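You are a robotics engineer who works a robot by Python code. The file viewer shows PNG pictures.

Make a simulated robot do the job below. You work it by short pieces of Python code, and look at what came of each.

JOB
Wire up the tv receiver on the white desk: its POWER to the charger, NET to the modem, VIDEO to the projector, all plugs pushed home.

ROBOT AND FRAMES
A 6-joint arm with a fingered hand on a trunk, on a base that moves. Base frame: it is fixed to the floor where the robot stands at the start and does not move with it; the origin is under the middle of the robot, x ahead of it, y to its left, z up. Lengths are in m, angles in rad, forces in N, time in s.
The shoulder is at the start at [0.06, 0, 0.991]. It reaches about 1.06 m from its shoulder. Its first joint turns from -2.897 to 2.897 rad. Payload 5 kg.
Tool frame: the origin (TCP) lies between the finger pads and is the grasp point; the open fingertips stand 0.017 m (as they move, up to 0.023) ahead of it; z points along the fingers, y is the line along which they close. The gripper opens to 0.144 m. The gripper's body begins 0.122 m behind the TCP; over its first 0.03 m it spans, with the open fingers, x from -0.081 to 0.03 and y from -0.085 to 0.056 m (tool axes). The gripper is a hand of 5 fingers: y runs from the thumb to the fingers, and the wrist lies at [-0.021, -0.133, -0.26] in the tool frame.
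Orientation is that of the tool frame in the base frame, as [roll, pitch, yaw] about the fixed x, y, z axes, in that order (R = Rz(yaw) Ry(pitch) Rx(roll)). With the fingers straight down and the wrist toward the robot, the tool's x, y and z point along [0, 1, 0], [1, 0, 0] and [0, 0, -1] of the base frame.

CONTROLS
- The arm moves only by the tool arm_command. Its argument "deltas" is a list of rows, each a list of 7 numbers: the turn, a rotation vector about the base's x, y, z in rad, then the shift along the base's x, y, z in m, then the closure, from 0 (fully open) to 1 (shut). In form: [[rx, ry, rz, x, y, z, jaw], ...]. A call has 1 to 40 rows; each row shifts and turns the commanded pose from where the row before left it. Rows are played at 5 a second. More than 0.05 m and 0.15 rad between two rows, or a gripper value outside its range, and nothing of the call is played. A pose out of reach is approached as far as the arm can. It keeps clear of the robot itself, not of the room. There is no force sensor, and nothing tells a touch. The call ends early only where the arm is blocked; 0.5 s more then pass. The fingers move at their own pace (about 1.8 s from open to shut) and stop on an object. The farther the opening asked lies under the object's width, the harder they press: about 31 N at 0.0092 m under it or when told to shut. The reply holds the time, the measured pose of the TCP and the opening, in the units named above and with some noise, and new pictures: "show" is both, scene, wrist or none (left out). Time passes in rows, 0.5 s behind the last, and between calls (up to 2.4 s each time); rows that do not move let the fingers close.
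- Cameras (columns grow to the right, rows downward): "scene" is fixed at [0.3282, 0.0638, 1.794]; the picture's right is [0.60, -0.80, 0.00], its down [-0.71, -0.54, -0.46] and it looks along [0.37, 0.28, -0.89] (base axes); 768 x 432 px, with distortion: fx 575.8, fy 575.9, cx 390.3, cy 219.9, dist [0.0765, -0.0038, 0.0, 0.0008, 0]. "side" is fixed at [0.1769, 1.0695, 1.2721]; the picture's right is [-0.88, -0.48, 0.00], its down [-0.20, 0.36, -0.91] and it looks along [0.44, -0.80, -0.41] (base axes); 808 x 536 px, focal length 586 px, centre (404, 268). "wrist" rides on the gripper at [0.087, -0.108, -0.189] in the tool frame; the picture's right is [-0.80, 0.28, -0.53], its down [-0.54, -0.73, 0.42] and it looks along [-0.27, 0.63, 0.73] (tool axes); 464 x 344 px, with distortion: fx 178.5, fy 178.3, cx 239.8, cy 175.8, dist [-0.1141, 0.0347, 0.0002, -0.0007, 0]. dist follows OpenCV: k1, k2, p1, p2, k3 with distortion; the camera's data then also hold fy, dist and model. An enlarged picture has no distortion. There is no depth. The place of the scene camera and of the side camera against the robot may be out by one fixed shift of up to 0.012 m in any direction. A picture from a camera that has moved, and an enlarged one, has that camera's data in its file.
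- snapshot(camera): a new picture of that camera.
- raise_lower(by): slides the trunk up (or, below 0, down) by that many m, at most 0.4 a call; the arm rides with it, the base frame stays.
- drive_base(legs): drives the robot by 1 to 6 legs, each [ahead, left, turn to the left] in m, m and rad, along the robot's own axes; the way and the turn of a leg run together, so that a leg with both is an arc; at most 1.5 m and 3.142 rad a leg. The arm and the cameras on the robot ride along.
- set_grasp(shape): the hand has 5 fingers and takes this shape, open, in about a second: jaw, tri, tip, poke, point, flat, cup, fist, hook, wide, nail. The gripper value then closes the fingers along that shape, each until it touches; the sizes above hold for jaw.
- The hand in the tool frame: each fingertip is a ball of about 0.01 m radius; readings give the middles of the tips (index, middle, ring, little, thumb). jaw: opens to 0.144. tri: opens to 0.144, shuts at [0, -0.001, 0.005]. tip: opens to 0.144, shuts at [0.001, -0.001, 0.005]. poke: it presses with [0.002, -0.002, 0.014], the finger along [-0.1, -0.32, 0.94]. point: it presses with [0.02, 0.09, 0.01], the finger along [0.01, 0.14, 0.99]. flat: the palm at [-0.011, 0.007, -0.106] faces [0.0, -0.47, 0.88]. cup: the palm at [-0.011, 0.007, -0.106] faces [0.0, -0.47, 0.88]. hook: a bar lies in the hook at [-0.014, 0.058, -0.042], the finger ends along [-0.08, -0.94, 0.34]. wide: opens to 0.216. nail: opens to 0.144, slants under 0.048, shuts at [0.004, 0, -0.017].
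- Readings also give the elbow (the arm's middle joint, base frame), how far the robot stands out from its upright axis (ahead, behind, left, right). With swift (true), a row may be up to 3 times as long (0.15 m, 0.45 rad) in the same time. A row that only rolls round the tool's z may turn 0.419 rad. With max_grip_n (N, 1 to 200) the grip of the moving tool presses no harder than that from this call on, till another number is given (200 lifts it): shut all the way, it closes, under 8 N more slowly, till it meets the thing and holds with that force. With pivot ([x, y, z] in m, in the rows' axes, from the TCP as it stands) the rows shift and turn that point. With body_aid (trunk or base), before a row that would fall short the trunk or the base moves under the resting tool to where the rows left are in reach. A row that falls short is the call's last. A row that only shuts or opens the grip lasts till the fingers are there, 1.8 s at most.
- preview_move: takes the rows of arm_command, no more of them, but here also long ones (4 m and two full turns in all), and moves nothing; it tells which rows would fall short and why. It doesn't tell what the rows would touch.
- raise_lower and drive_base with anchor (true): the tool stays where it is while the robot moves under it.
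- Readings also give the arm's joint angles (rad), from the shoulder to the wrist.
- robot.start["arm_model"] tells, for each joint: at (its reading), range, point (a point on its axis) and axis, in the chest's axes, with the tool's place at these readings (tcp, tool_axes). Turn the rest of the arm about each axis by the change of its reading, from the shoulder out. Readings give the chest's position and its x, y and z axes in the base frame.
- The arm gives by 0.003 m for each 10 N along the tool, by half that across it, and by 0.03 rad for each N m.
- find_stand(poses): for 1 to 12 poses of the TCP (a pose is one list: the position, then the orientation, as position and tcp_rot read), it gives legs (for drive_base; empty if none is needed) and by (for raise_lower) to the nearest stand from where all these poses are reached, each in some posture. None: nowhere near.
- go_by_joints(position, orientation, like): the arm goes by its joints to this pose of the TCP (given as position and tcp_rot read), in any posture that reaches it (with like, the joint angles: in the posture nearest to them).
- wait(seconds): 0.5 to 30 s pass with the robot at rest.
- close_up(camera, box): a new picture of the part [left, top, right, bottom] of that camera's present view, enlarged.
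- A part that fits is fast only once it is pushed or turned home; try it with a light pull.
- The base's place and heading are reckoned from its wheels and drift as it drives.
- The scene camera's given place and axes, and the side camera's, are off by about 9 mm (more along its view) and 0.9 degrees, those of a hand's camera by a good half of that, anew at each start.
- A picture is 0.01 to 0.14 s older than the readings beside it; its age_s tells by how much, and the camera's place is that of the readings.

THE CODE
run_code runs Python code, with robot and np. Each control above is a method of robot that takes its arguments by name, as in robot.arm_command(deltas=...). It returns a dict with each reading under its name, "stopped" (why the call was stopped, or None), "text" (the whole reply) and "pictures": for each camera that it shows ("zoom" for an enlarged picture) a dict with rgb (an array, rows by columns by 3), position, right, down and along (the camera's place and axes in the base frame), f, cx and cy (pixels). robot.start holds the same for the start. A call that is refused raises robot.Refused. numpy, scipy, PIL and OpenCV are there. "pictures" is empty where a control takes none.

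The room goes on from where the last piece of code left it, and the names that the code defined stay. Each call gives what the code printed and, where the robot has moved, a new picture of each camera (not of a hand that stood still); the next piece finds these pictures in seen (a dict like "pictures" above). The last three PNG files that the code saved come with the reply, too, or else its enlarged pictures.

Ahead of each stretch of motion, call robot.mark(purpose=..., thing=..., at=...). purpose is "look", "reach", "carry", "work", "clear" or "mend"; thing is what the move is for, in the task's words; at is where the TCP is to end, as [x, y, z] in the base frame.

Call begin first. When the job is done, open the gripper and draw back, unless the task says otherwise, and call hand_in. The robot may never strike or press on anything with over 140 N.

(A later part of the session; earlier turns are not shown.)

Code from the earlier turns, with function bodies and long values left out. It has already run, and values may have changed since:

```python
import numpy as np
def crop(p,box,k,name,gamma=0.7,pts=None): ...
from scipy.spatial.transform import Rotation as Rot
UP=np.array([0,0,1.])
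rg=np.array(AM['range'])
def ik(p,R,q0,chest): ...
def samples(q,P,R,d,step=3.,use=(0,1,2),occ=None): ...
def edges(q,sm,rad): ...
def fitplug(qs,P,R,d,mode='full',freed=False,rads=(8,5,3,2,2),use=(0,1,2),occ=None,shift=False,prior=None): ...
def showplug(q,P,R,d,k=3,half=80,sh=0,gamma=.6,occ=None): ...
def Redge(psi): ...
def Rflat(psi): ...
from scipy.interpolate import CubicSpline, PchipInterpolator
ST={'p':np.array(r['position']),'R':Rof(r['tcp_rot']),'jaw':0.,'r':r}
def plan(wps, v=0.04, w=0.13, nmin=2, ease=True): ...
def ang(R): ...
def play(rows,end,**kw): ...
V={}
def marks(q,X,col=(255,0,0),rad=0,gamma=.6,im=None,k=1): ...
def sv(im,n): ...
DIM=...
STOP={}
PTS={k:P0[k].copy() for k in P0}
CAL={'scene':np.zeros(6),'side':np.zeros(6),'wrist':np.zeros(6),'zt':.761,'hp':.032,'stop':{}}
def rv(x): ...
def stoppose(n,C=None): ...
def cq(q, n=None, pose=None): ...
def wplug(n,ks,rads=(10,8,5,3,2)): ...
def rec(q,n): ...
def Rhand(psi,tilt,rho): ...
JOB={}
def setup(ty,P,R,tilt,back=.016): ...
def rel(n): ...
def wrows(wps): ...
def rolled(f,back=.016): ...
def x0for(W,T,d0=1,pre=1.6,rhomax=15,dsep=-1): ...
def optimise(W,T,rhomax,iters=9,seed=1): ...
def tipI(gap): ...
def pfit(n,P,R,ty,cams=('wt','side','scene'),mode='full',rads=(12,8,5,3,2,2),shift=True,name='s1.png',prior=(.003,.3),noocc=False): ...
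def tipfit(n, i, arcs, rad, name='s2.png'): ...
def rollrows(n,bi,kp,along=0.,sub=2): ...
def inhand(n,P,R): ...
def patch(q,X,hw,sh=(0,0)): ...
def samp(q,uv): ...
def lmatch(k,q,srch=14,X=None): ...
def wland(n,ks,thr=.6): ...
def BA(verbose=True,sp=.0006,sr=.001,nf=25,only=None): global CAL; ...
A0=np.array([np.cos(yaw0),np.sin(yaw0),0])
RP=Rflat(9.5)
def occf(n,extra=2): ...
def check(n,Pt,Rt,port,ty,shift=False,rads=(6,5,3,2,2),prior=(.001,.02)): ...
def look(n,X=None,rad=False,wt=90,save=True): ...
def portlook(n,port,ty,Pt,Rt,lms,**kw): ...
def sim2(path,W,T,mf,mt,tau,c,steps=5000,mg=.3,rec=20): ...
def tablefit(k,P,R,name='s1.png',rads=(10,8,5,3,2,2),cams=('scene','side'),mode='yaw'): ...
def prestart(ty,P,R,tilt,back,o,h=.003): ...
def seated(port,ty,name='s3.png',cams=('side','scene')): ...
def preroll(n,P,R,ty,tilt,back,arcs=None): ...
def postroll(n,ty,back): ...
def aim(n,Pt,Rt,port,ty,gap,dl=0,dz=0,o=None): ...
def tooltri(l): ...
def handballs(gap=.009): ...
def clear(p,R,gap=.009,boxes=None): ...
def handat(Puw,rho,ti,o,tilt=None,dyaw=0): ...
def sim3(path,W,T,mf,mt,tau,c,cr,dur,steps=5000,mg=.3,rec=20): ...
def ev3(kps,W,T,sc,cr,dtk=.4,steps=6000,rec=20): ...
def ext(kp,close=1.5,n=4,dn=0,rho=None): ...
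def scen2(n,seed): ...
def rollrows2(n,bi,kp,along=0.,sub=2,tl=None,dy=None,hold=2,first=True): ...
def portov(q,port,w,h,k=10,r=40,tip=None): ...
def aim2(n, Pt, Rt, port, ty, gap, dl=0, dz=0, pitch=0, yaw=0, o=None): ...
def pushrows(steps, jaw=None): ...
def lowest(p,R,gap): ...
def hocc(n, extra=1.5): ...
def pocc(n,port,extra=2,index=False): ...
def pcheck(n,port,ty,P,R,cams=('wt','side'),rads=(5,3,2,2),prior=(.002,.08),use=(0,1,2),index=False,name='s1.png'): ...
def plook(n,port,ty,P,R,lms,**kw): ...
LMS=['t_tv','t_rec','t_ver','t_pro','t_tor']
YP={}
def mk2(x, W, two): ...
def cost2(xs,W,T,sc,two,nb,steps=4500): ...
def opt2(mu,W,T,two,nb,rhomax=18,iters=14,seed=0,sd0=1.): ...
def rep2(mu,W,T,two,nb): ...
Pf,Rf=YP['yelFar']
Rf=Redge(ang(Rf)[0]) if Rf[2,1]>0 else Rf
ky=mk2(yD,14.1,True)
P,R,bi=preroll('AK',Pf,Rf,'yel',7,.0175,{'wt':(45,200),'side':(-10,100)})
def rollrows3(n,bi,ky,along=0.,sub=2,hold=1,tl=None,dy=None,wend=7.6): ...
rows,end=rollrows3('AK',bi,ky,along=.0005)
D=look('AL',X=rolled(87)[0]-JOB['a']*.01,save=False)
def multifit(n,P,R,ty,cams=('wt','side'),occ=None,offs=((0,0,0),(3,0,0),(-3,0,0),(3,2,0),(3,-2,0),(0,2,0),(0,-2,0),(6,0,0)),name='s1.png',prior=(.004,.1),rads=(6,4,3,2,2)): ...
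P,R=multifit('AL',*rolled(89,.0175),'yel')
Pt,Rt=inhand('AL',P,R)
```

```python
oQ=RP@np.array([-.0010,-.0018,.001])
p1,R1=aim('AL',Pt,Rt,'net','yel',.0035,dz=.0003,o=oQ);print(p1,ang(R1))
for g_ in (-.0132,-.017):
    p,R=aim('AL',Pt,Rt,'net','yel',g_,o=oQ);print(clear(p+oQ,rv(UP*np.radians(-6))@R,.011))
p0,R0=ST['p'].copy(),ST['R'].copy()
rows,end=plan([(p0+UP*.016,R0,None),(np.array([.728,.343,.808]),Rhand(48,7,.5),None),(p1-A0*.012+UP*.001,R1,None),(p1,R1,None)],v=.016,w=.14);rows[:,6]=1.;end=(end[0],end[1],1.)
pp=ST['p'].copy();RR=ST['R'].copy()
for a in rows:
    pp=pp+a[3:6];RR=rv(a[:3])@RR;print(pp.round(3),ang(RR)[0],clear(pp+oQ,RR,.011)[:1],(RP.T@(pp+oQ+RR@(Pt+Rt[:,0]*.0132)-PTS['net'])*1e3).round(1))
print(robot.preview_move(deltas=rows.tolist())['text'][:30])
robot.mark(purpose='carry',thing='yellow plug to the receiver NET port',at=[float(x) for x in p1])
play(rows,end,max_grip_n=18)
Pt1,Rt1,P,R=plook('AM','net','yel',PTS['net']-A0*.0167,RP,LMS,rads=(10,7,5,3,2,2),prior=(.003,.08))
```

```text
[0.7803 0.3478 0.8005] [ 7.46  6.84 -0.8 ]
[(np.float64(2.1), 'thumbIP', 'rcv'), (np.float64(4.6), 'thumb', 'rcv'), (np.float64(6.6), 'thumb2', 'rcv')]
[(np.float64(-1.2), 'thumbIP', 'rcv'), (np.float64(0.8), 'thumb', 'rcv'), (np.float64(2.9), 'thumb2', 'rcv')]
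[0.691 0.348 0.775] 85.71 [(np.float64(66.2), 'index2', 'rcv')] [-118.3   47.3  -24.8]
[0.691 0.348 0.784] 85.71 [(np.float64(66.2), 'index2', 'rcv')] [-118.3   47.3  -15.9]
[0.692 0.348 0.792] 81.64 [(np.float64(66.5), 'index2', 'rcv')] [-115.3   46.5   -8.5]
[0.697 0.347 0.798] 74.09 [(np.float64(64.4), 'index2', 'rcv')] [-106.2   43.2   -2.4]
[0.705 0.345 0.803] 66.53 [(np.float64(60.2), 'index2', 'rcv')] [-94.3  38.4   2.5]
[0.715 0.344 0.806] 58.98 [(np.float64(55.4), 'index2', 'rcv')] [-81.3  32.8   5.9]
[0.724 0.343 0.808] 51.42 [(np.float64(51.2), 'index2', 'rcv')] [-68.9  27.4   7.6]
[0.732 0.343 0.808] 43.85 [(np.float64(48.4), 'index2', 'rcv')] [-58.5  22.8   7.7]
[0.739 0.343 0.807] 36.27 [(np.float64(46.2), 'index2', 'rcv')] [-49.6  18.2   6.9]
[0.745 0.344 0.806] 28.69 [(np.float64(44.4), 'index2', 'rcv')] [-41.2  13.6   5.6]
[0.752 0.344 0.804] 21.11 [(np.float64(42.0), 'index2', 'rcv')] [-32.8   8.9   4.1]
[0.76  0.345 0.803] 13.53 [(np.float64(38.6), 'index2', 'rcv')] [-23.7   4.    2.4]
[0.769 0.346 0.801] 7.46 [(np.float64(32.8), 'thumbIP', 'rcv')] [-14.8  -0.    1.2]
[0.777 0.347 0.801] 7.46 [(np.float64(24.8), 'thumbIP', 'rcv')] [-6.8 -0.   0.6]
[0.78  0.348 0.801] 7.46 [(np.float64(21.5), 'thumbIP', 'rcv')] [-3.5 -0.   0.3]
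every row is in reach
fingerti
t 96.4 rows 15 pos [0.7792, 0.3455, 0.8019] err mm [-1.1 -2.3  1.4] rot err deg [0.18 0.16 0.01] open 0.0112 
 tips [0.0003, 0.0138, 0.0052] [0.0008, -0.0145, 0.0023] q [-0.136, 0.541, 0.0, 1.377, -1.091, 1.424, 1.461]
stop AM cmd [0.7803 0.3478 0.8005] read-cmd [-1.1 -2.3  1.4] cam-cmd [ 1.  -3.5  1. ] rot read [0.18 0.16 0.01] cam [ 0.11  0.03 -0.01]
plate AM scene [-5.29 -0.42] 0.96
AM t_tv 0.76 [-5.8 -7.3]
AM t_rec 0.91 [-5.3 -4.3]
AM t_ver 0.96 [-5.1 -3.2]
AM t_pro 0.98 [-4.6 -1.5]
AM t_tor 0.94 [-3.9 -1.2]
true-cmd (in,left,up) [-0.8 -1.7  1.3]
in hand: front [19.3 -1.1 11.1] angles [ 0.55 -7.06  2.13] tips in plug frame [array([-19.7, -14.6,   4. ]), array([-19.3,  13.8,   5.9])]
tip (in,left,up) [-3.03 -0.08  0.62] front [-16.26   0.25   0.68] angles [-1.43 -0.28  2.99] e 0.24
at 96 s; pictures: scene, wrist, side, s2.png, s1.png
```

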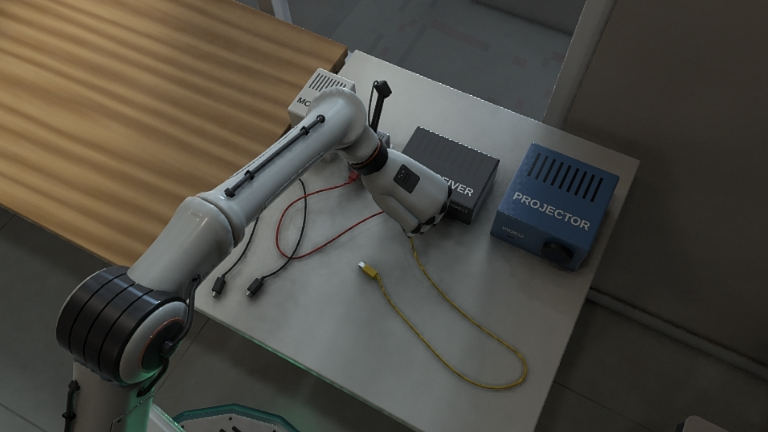

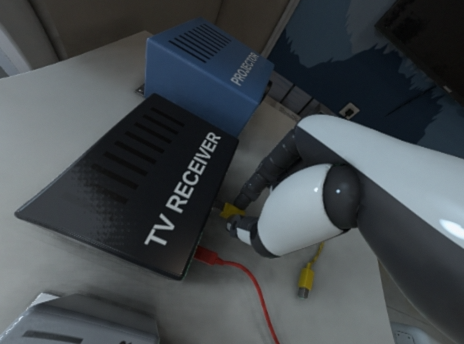

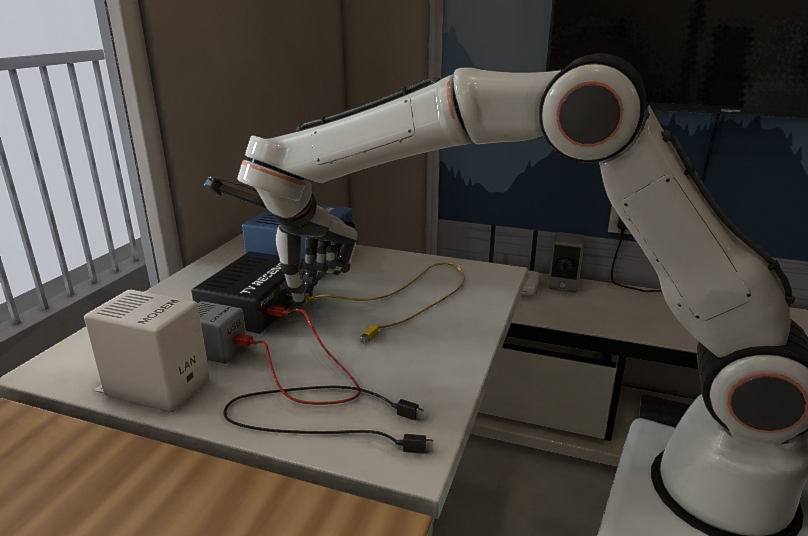

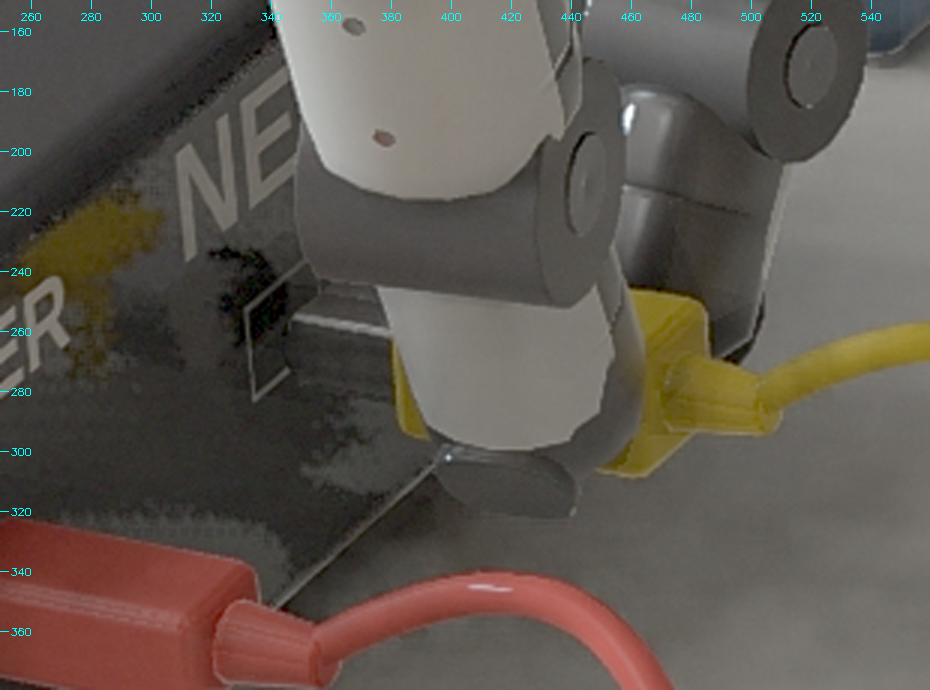

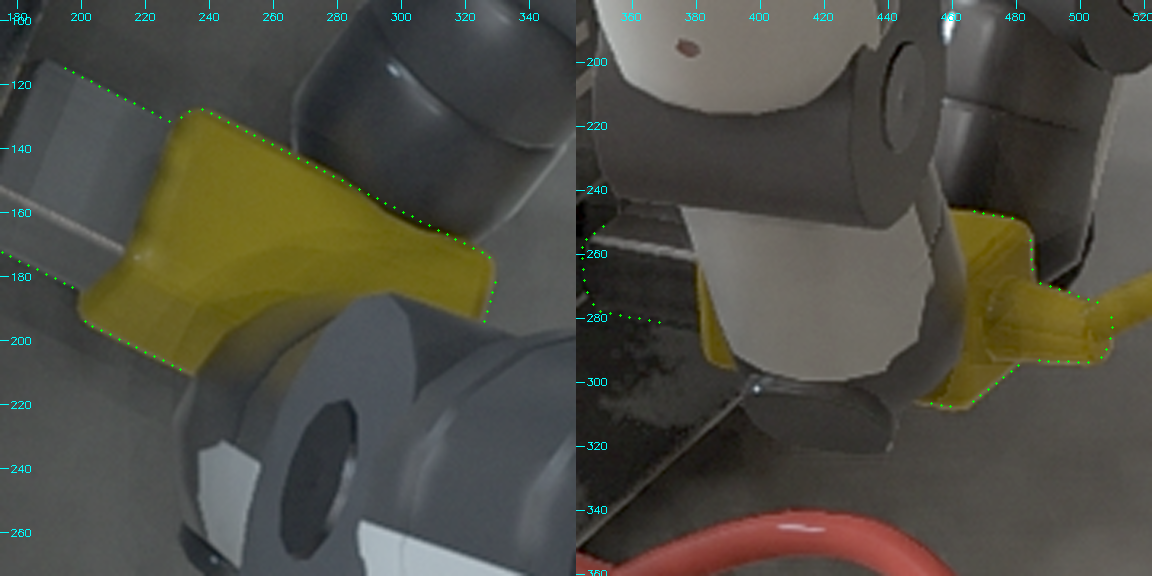

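```python
sv(portov(cq(V['AM']['side'],'AM'),'net',.0144,.0097,10,36,[P+R@np.array([x,.00605,b*.0037]) for x,b in ((.0112,1),(.0112,-1),(0,-1),(0,1))]),'s3.png')
Rt1b=Rt1@rv([-np.radians(.7),0,0])
w_=[(*aim2('AM',Pt1,Rt1b,'net','yel',g_,dl=0,dz=0,pitch=0,yaw=y),None) for g_,y in ((.002,0),(.0005,0),(-.0015,0),(-.004,-.3),(-.0065,-.6),(-.008,-1))]
rows,end=wrows(w_);print((rows*[57.3,57.3,57.3,1e3,1e3,1e3,1]).round(2))
robot.mark(purpose='work',thing='yellow plug into NET',at=[float(x) for x in end[0]])
play(rows,end,max_grip_n=18)
Pt2,Rt2,P,R=plook('AN','net','yel',PTS['net']-A0*.0065,RP,LMS,rads=(10,7,5,3,2,2),prior=(.003,.08))
```

```text
[[-2.23 -0.62  1.44  1.06 -0.24 -0.74  1.  ]
 [ 0.    0.    0.    1.48  0.25  0.    1.  ]
 [ 0.    0.    0.    1.97  0.33  0.    1.  ]
 [ 0.   -0.   -0.3   2.43  0.59  0.    1.  ]
 [ 0.   -0.   -0.3   2.43  0.59  0.    1.  ]
 [ 0.   -0.   -0.4   1.44  0.48  0.    1.  ]]
t 98.1 rows 6 pos [0.7902, 0.3478, 0.8006] err mm [-0.9 -2.   0.8] rot err deg [ 0.09  0.39 -0.19] open 0.0094 
 tips [0.0018, 0.0151, 0.0056] [-0.0007, -0.0131, 0.0024] q [-0.154, 0.576, 0.0, 1.34, -1.14, 1.449, 1.468]
stop AN cmd [0.7911 0.3498 0.7998] read-cmd [-0.9 -2.   0.8] cam-cmd [-1.7 -3.   0.1] rot read [ 0.09  0.39 -0.19] cam [ 0.02  0.37 -0.2 ]
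plate AN scene [ 1.35 -2.87] 0.96
AN t_tv 0.77 [-0.9  2.8]
AN t_rec 0.92 [-1.1  4.1]
AN t_ver 0.97 [-1.2  3.9]
AN t_pro 0.98 [-1.6  3.8]
AN t_tor 0.93 [-1.4  2.9]
true-cmd (in,left,up) [-1.8 -1.8  0.7]
in hand: front [18.8 -1.4 10.6] angles [ 3.22 -4.91  3.4 ] tips in plug frame [array([-18.3, -15.2,   4.3]), array([-19.5,  13.2,   5.7])]
tip (in,left,up) [6.43 0.63 0.12] front [-6.79  0.27 -0.29] angles [1.54 1.76 1.62] e 0.31
at 98 s; pictures: scene, wrist, side, s3.png, s2.png, s1.png
```

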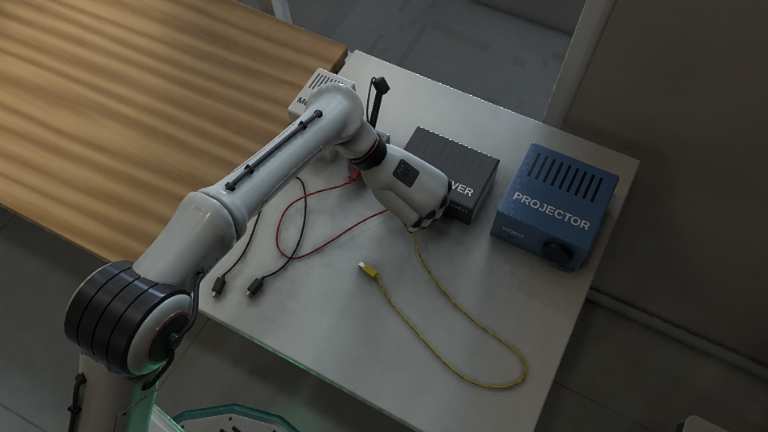

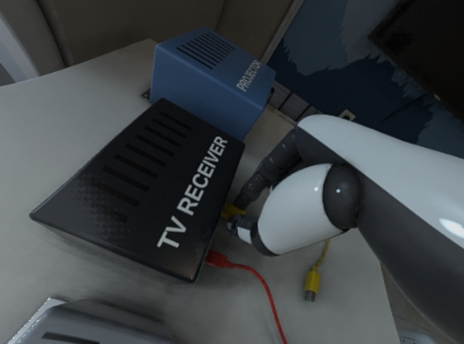

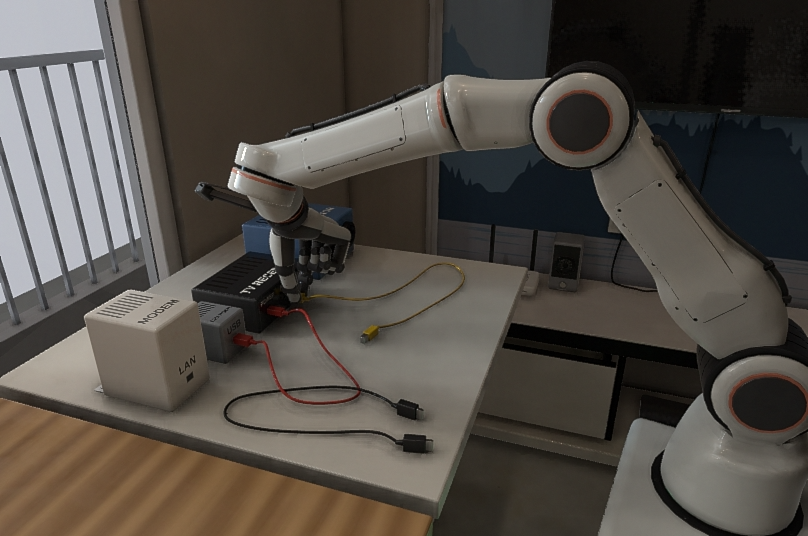

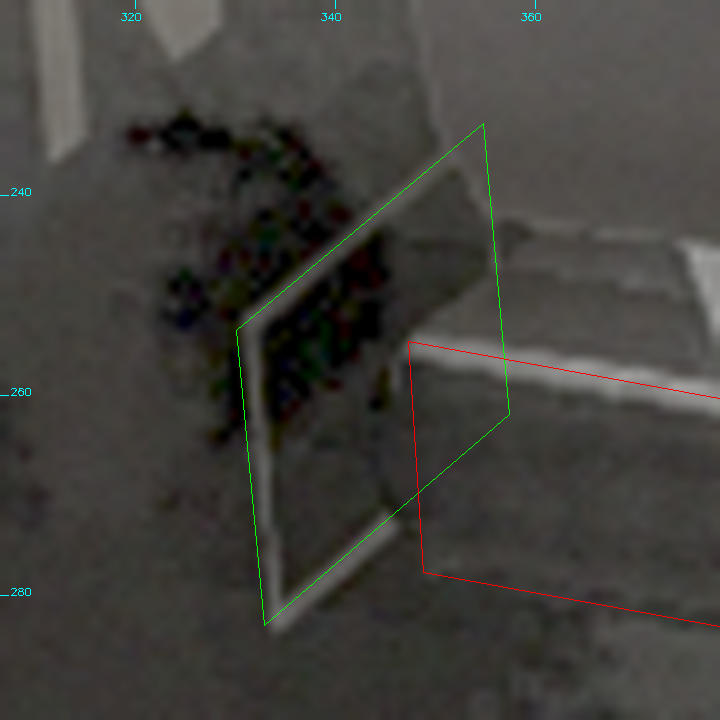

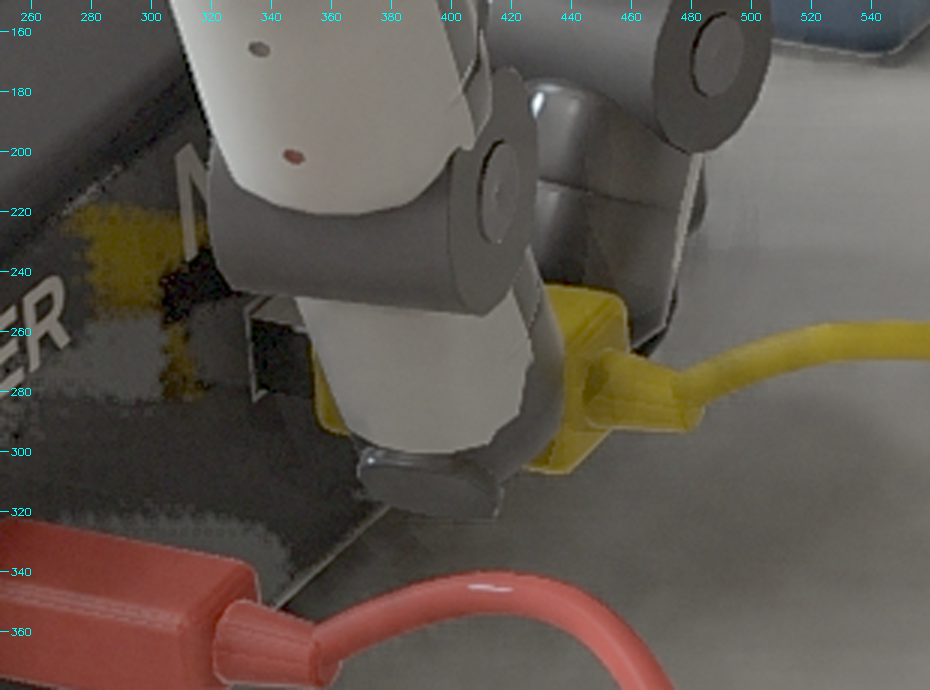

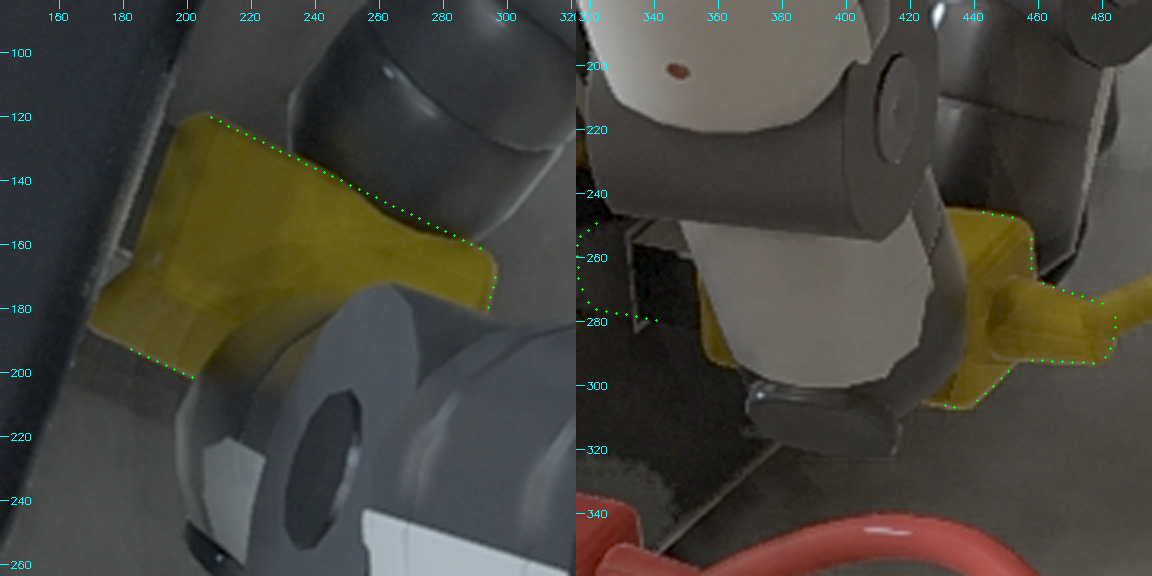

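```python
rows,end=pushrows([(2,0,0,-1.8,0),(4.7,0,0,-3,0),(7.3,0,0,-4.3,0),(9.4,0,-.2,-5.6,0),(10.8,0,-.4,-6.6,0)],1.)
robot.mark(purpose='work',thing='yellow plug: press home in NET',at=[float(x) for x in end[0]])
play(rows,end,max_grip_n=200)
Pt3,Rt3,P,R=plook('AO','net','yel',PTS['net']-A0*.0005,RP,LMS,rads=(9,6,4,3,2,2),prior=(.003,.05))
```

```text
t 99.5 rows 5 pos [0.7972, 0.3501, 0.8003] err mm [-4.5 -1.7  0.9] rot err deg [-0.2   0.2  -0.34] open 0.0086 
 tips [0.0008, 0.0154, 0.0065] [-0.0019, -0.0111, 0.0028] q [-0.164, 0.658, 0.0, 1.215, -1.182, 1.593, 1.48]
stop AO cmd [0.8017 0.3518 0.7994] read-cmd [-4.5 -1.7  0.9] cam-cmd [-3.6 -3.9  1.5] rot read [-0.2   0.2  -0.34] cam [-0.26  0.25 -0.45]
plate AO scene [-2.42 -0.54] 0.95
AO t_tv 0.76 [ 0.2 -5.7]
AO t_rec 0.91 [ 0.8 -3.2]
AO t_ver 0.97 [ 0.8 -2.1]
AO t_pro 0.98 [ 1.  -0.3]
AO t_tor 0.94 [1.1 0.1]
true-cmd (in,left,up) [-4.1 -1.4  1. ]
in hand: front [16.6 -3.2 10.5] angles [10.68 -6.26  3.55] tips in plug frame [array([-19.3, -15.2,   2.9]), array([-17.5,  11.6,   5.1])]
tip (in,left,up) [13.02  1.11 -0.54] front [-0.2   0.61 -0.58] angles [2.16 0.19 0.58] e 0.27
at 99 s; pictures: scene, wrist, side, s2.png, s1.png
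```

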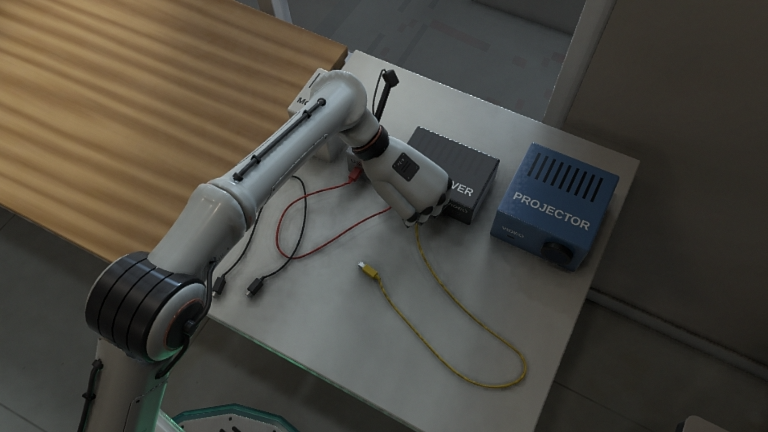

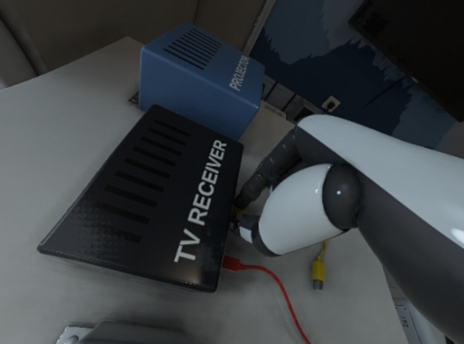

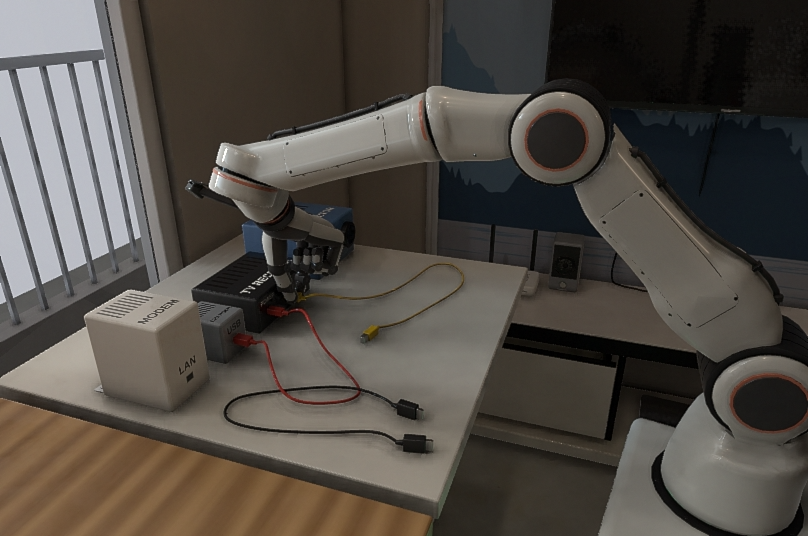

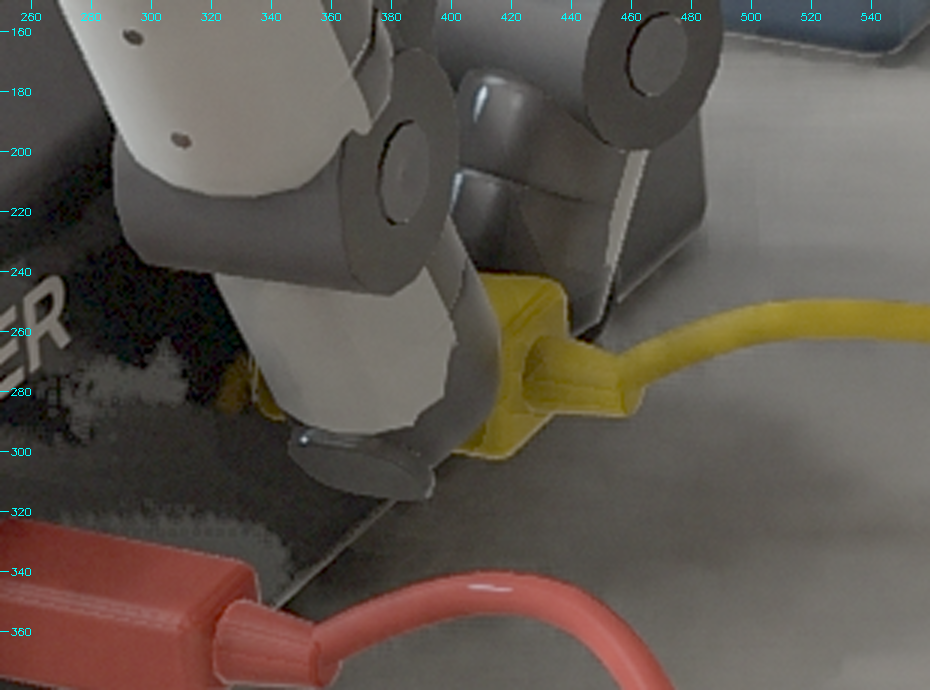

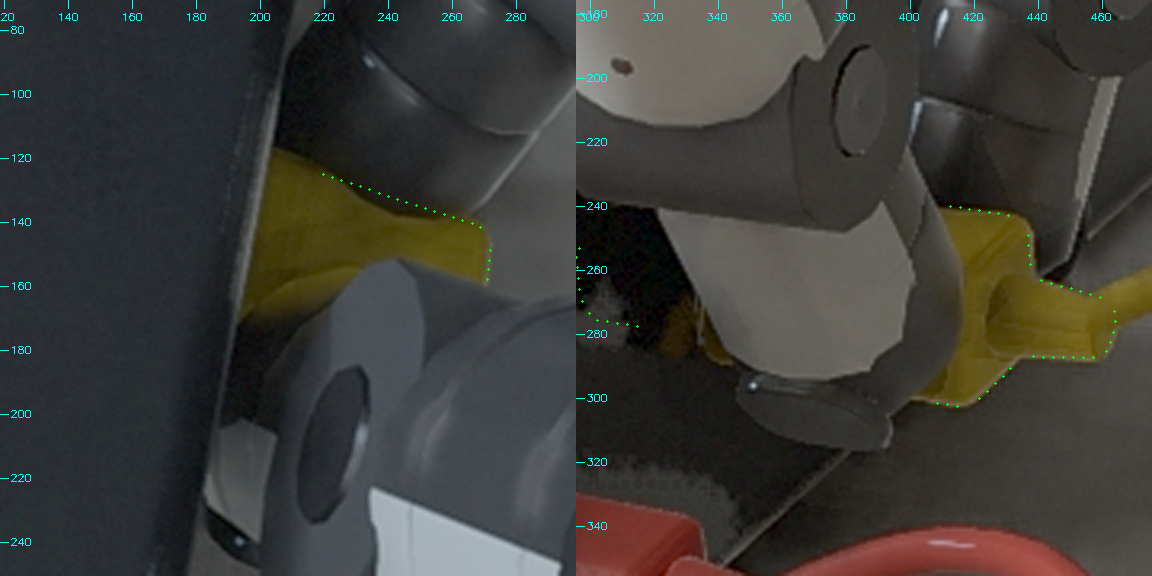

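```python
rows,end=pushrows([(1.3,0,-.1,-1.5,0),(2.3,0,-.2,-2.6,0)],1.)
robot.mark(purpose='work',thing='yellow plug: press home in NET',at=[float(x) for x in end[0]])
play(rows,end,max_grip_n=200)
Pt3,Rt3,P,R=plook('AP','net','yel',PTS['net']-A0*.0002,RP,LMS,rads=(5,3,2,2),prior=(.003,.05))
sv(np.hstack([crop(cq(V[n]['side']),[310,230,480,320],5,None,.5) for n in ('AO','AP')]),'s3.png')
```

```text
t 100.3 rows 2 pos [0.7982, 0.3498, 0.8012] err mm [-5.8 -2.4  2. ] rot err deg [ 0.21  0.49 -0.21] open 0.0081 
 tips [0.0008, 0.0154, 0.0065] [-0.003, -0.0111, 0.0029] q [-0.164, 0.686, 0.0, 1.166, -1.19, 1.653, 1.47]
stop AP cmd [0.804  0.3522 0.7992] read-cmd [-5.8 -2.4  2. ] cam-cmd [-5.8 -2.5  2. ] rot read [ 0.21  0.49 -0.21] cam [ 0.12  0.65 -0.24]
plate AP scene [ 1.93 -0.98] 0.97
AP t_tv 0.77 [1.5 4.1]
AP t_rec 0.91 [1.2 4.2]
AP t_ver 0.97 [1.1 3.9]
AP t_pro 0.98 [0.7 4. ]
AP t_tor 0.94 [0.6 3.8]
true-cmd (in,left,up) [-5.5 -0.9  1.9]
in hand: front [15.8 -4.1 10.4] angles [13.88 -5.81  3.87] tips in plug frame [array([-19.5, -15.2,   3. ]), array([-17.2,  11.6,   5. ])]
tip (in,left,up) [13.29  2.21  0.05] front [0.07 1.54 0.  ] angles [2.91 0.2  0.95] e 0.26
at 100 s; pictures: scene, wrist, side, s2.png, s1.png, s3.png
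```

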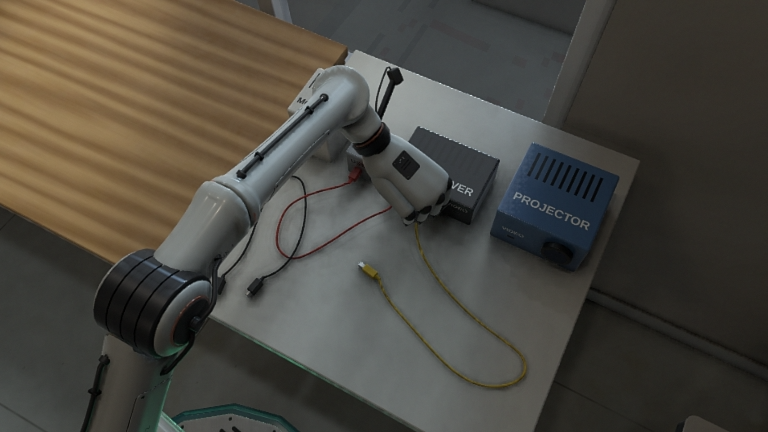

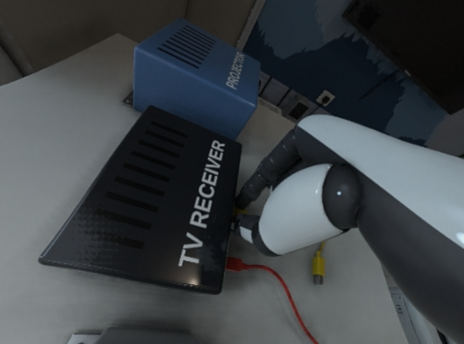

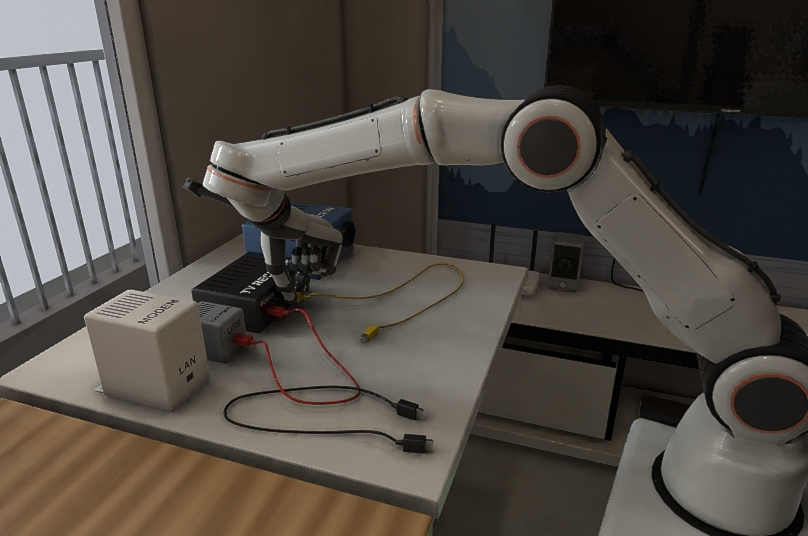

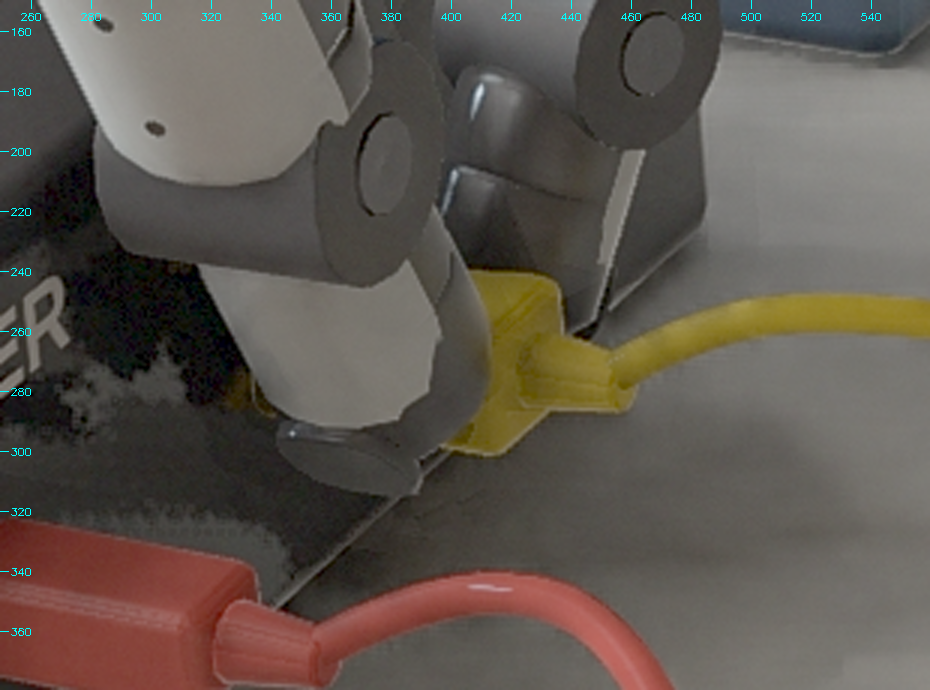

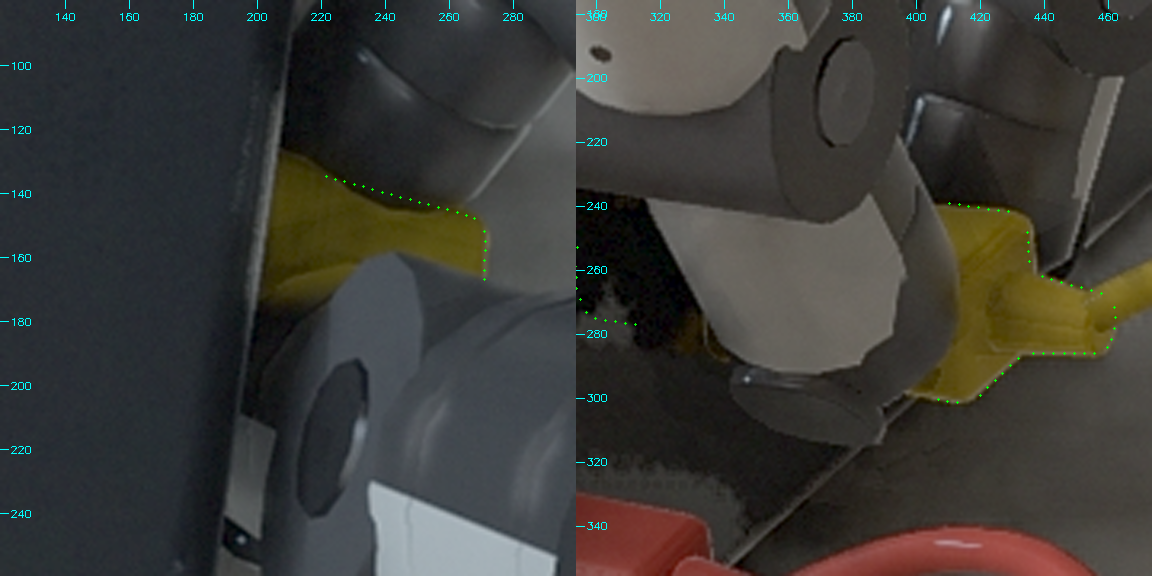

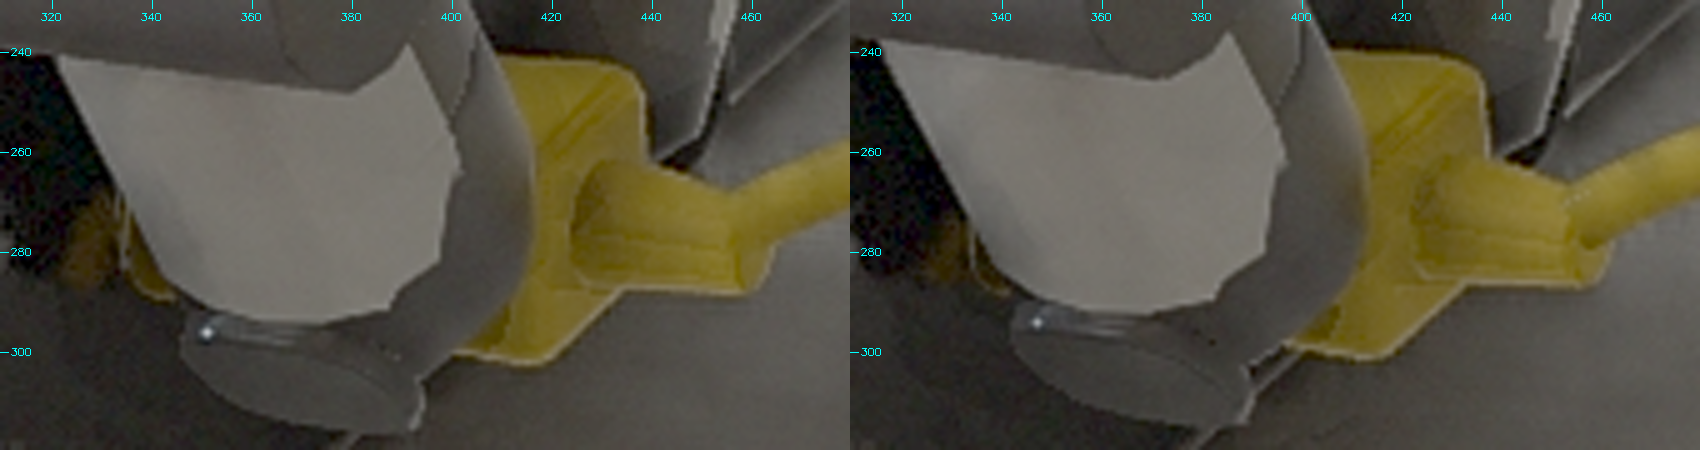

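```python
rows,end=pushrows([(-2.7,0,.1,3,0),(-5.5,0,.3,6.5,0),(-7.7,0,.4,9.3,0),(-9,0,.4,11,0)],1.)
robot.mark(purpose='work',thing='yellow plug in NET: light pull to check',at=[float(x) for x in end[0]])
play(rows,end,max_grip_n=200)
Pt3,Rt3,P,R=plook('AQ','net','yel',PTS['net']-A0*.0002,RP,LMS,rads=(5,3,2,2),prior=(.003,.05))
sv(np.hstack([crop(cq(V[n]['side']),[310,230,480,320],5,None,.5) for n in ('AP','AQ')]),'s3.png')
YP['yelNear']=tablefit('yelNear',*YP['yelNear'],name='s2.png',mode='full')
```

```text
t 101.6 rows 4 pos [0.797, 0.349, 0.8006] err mm [ 1.9 -1.4  1. ] rot err deg [ 0.05 -0.08 -0.  ] open 0.0076 
 tips [0.0007, 0.0142, 0.0068] [0.0002, -0.0117, 0.0032] q [-0.152, 0.574, 0.0, 1.342, -1.133, 1.412, 1.461]
stop AQ cmd [0.7951 0.3504 0.7996] read-cmd [ 1.9 -1.4  1. ] cam-cmd [ 0.8 -1.9  1.9] rot read [ 0.05 -0.08 -0.  ] cam [ 0.    0.   -0.11]
plate AQ scene [2.41 0.83] 0.96
AQ t_tv 0.79 [-0.8  1.7]
AQ t_rec 0.92 [-0.1  1.3]
AQ t_ver 0.97 [0.4 0.8]
AQ t_pro 0.98 [1.2 0.2]
AQ t_tor 0.93 [1.5 0. ]
true-cmd (in,left,up) [ 0.8 -1.4  1.1]
in hand: front [18.4  0.1 11.5] angles [ 0.23 -7.49  1.22] tips in plug frame [array([-18.3, -14. ,   2.6]), array([-19.1,  12. ,   5.6])]
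tip (in,left,up) [12.95 -0.13 -0.94] front [-0.28 -0.24 -0.85] angles [ 0.45 -0.38 -0.26] e 0.25
yelNear front [0.6377 0.371  0.7678] angles [88.48 -0.07 89.16] mid height 0.0072 0.24
at 102 s; pictures: scene, wrist, side, s1.png, s3.png, s2.png
```

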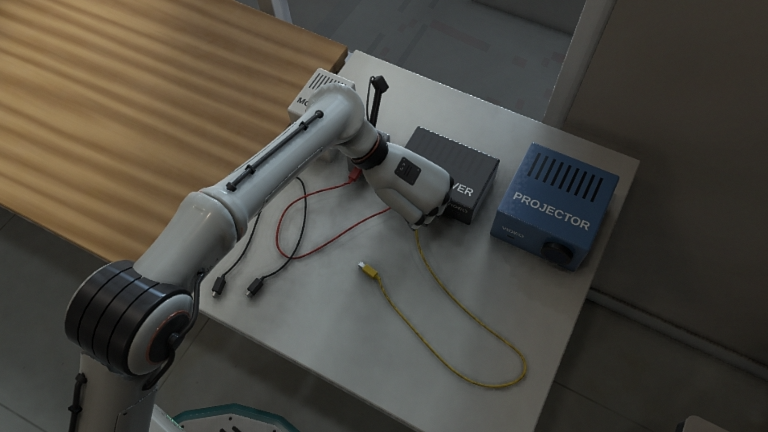

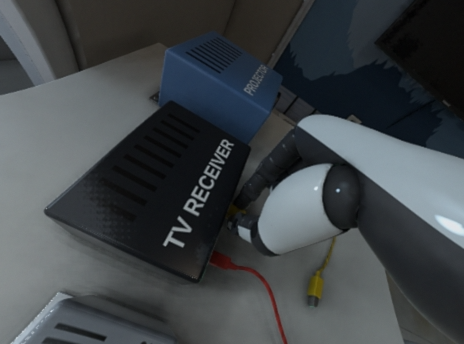

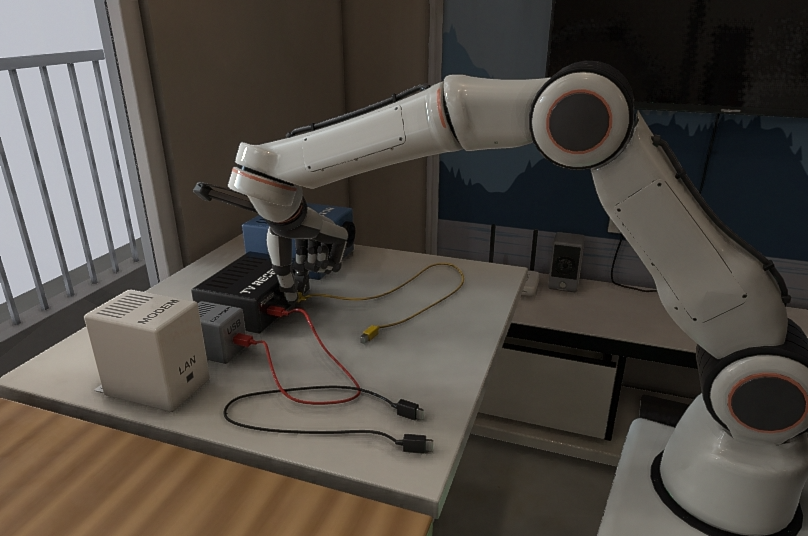

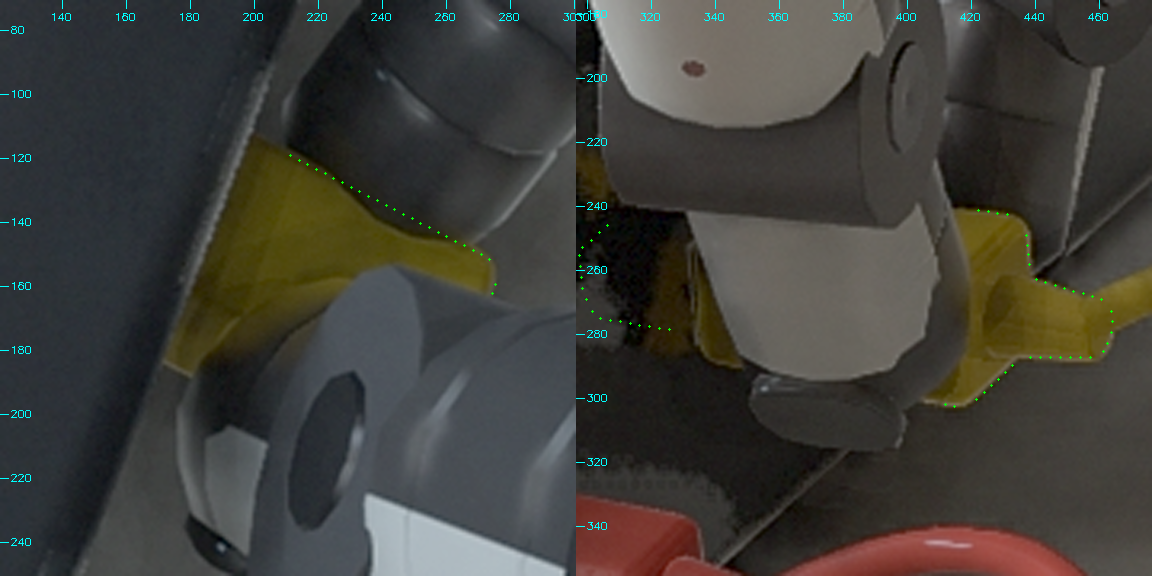

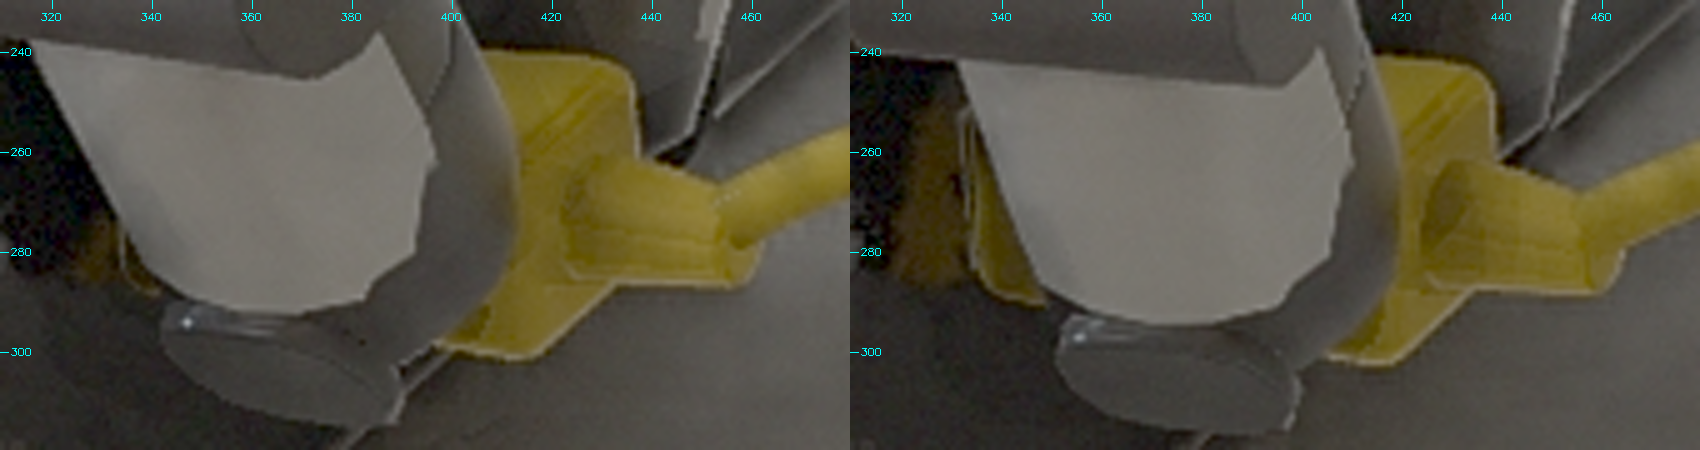

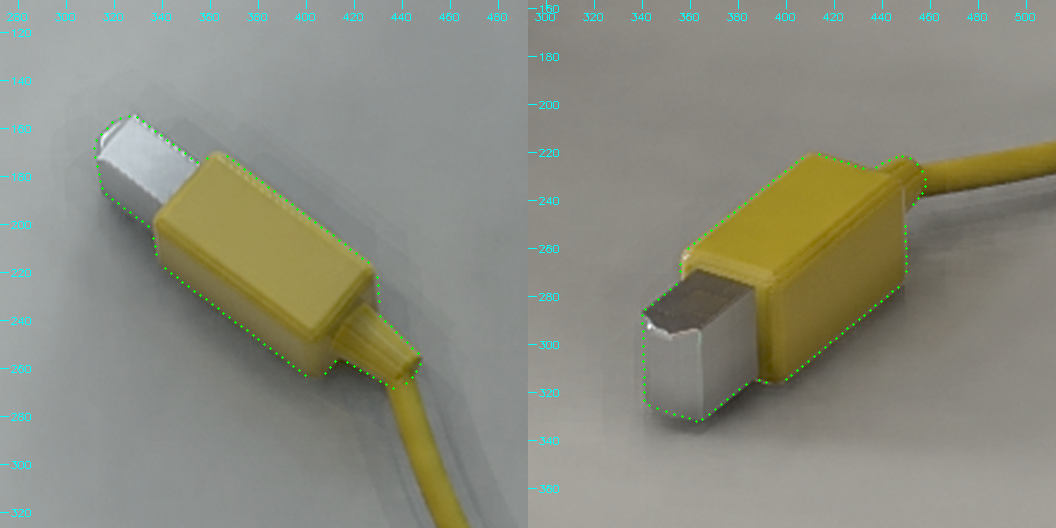

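```python
Pn,Rn=YP['yelNear'];Rn=Redge(ang(Rn)[0])
for tl in (9,12,14,16):
    Rt_=Rot.from_euler('x',180,degrees=True).as_matrix()@Rflat(3)@rv([0,np.radians(tl),0]);Pt_=Rt_@np.array([.0165,0,-.0045])+np.array([0,0,.005])
    Rh=rv(UP*np.radians(-9))@RP@Rt_.T;p=PTS['lan']-RP@Rt_.T@Pt_;print(tl,ang(Rh),clear(p,Rh,.011))
setup('yel',Pn,Rn,13,.019);g0=(ky[0,5]-20)*1e-3;ti=np.array([.0017,g0/2+.0093,.0057]);oY=np.array([-.0005,-.0017,.002])
pY,RY=handat([ky[1,0]*1e-3,JOB['W']+.0094+.004],ky[1,4],ti,oY);print(pY,ang(RY))
ch=np.array(ST['r']['chest position']);q=np.array(ST['r']['joint angles'])
for ps in (20,40,60,75,88): q,e=ik(pY,Rhand(ps,13,1.5),q,ch)
for k in ky:
    p,R=handat(k[:2]*1e-3,k[4],ti,oY);q,e=ik(p,R,q,ch);print(q.round(2),round(e,4))
print(rg)
```

```text
9 [-2.54  8.99 -0.47] [(np.float64(-2.6), 'thumbIP', 'mod'), (np.float64(-1.3), 'thumb3', 'mod'), (np.float64(0.7), 'thumb2', 'mod')]
12 [-2.57 11.98 -0.62] [(np.float64(-0.7), 'thumbIP', 'mod'), (np.float64(1.1), 'thumb', 'mod'), (np.float64(2.7), 'thumb3', 'mod')]
14 [-2.59 13.98 -0.73] [(np.float64(0.5), 'thumbIP', 'mod'), (np.float64(1.1), 'thumb', 'mod'), (np.float64(5.4), 'thumb2', 'mod')]
16 [-2.62 15.98 -0.83] [(np.float64(1.2), 'thumb', 'mod'), (np.float64(1.8), 'thumbIP', 'mod'), (np.float64(6.6), 'thumb2', 'mod')]
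[0.6302 0.351  0.7909] [88.83 13.    1.5 ]
[ 0.26  0.01  0.    2.18  0.68  0.53 -0.95] 0.0
[ 0.26  0.01  0.    2.18  0.7   0.52 -0.97] 0.0
[ 0.27 -0.01  0.    2.25  1.02  0.45 -1.27] 0.0
[ 0.28 -0.01  0.    2.3   1.35  0.43 -1.6 ] 0.0
[ 0.28  0.01  0.    2.29  1.36  0.43 -1.61] 0.0
[ 0.26  0.04  0.    2.21  1.05  0.44 -1.28] 0.0
[ 0.25  0.08  0.    2.13  0.75  0.49 -0.99] 0.0
[ 0.25  0.1   0.    2.1   0.67  0.51 -0.93] 0.0
[ 0.25  0.1   0.    2.1   0.67  0.51 -0.93] 0.0
[[-2.8623  2.8623]
 [-1.4661  2.0595]
 [ 0.      0.    ]
 [ 0.0349  2.5656]
 [-2.8623  2.8623]
 [-2.8623  2.8623]
 [-3.002   3.002 ]]
at 102 s; pictures: none, as the robot has not moved
```

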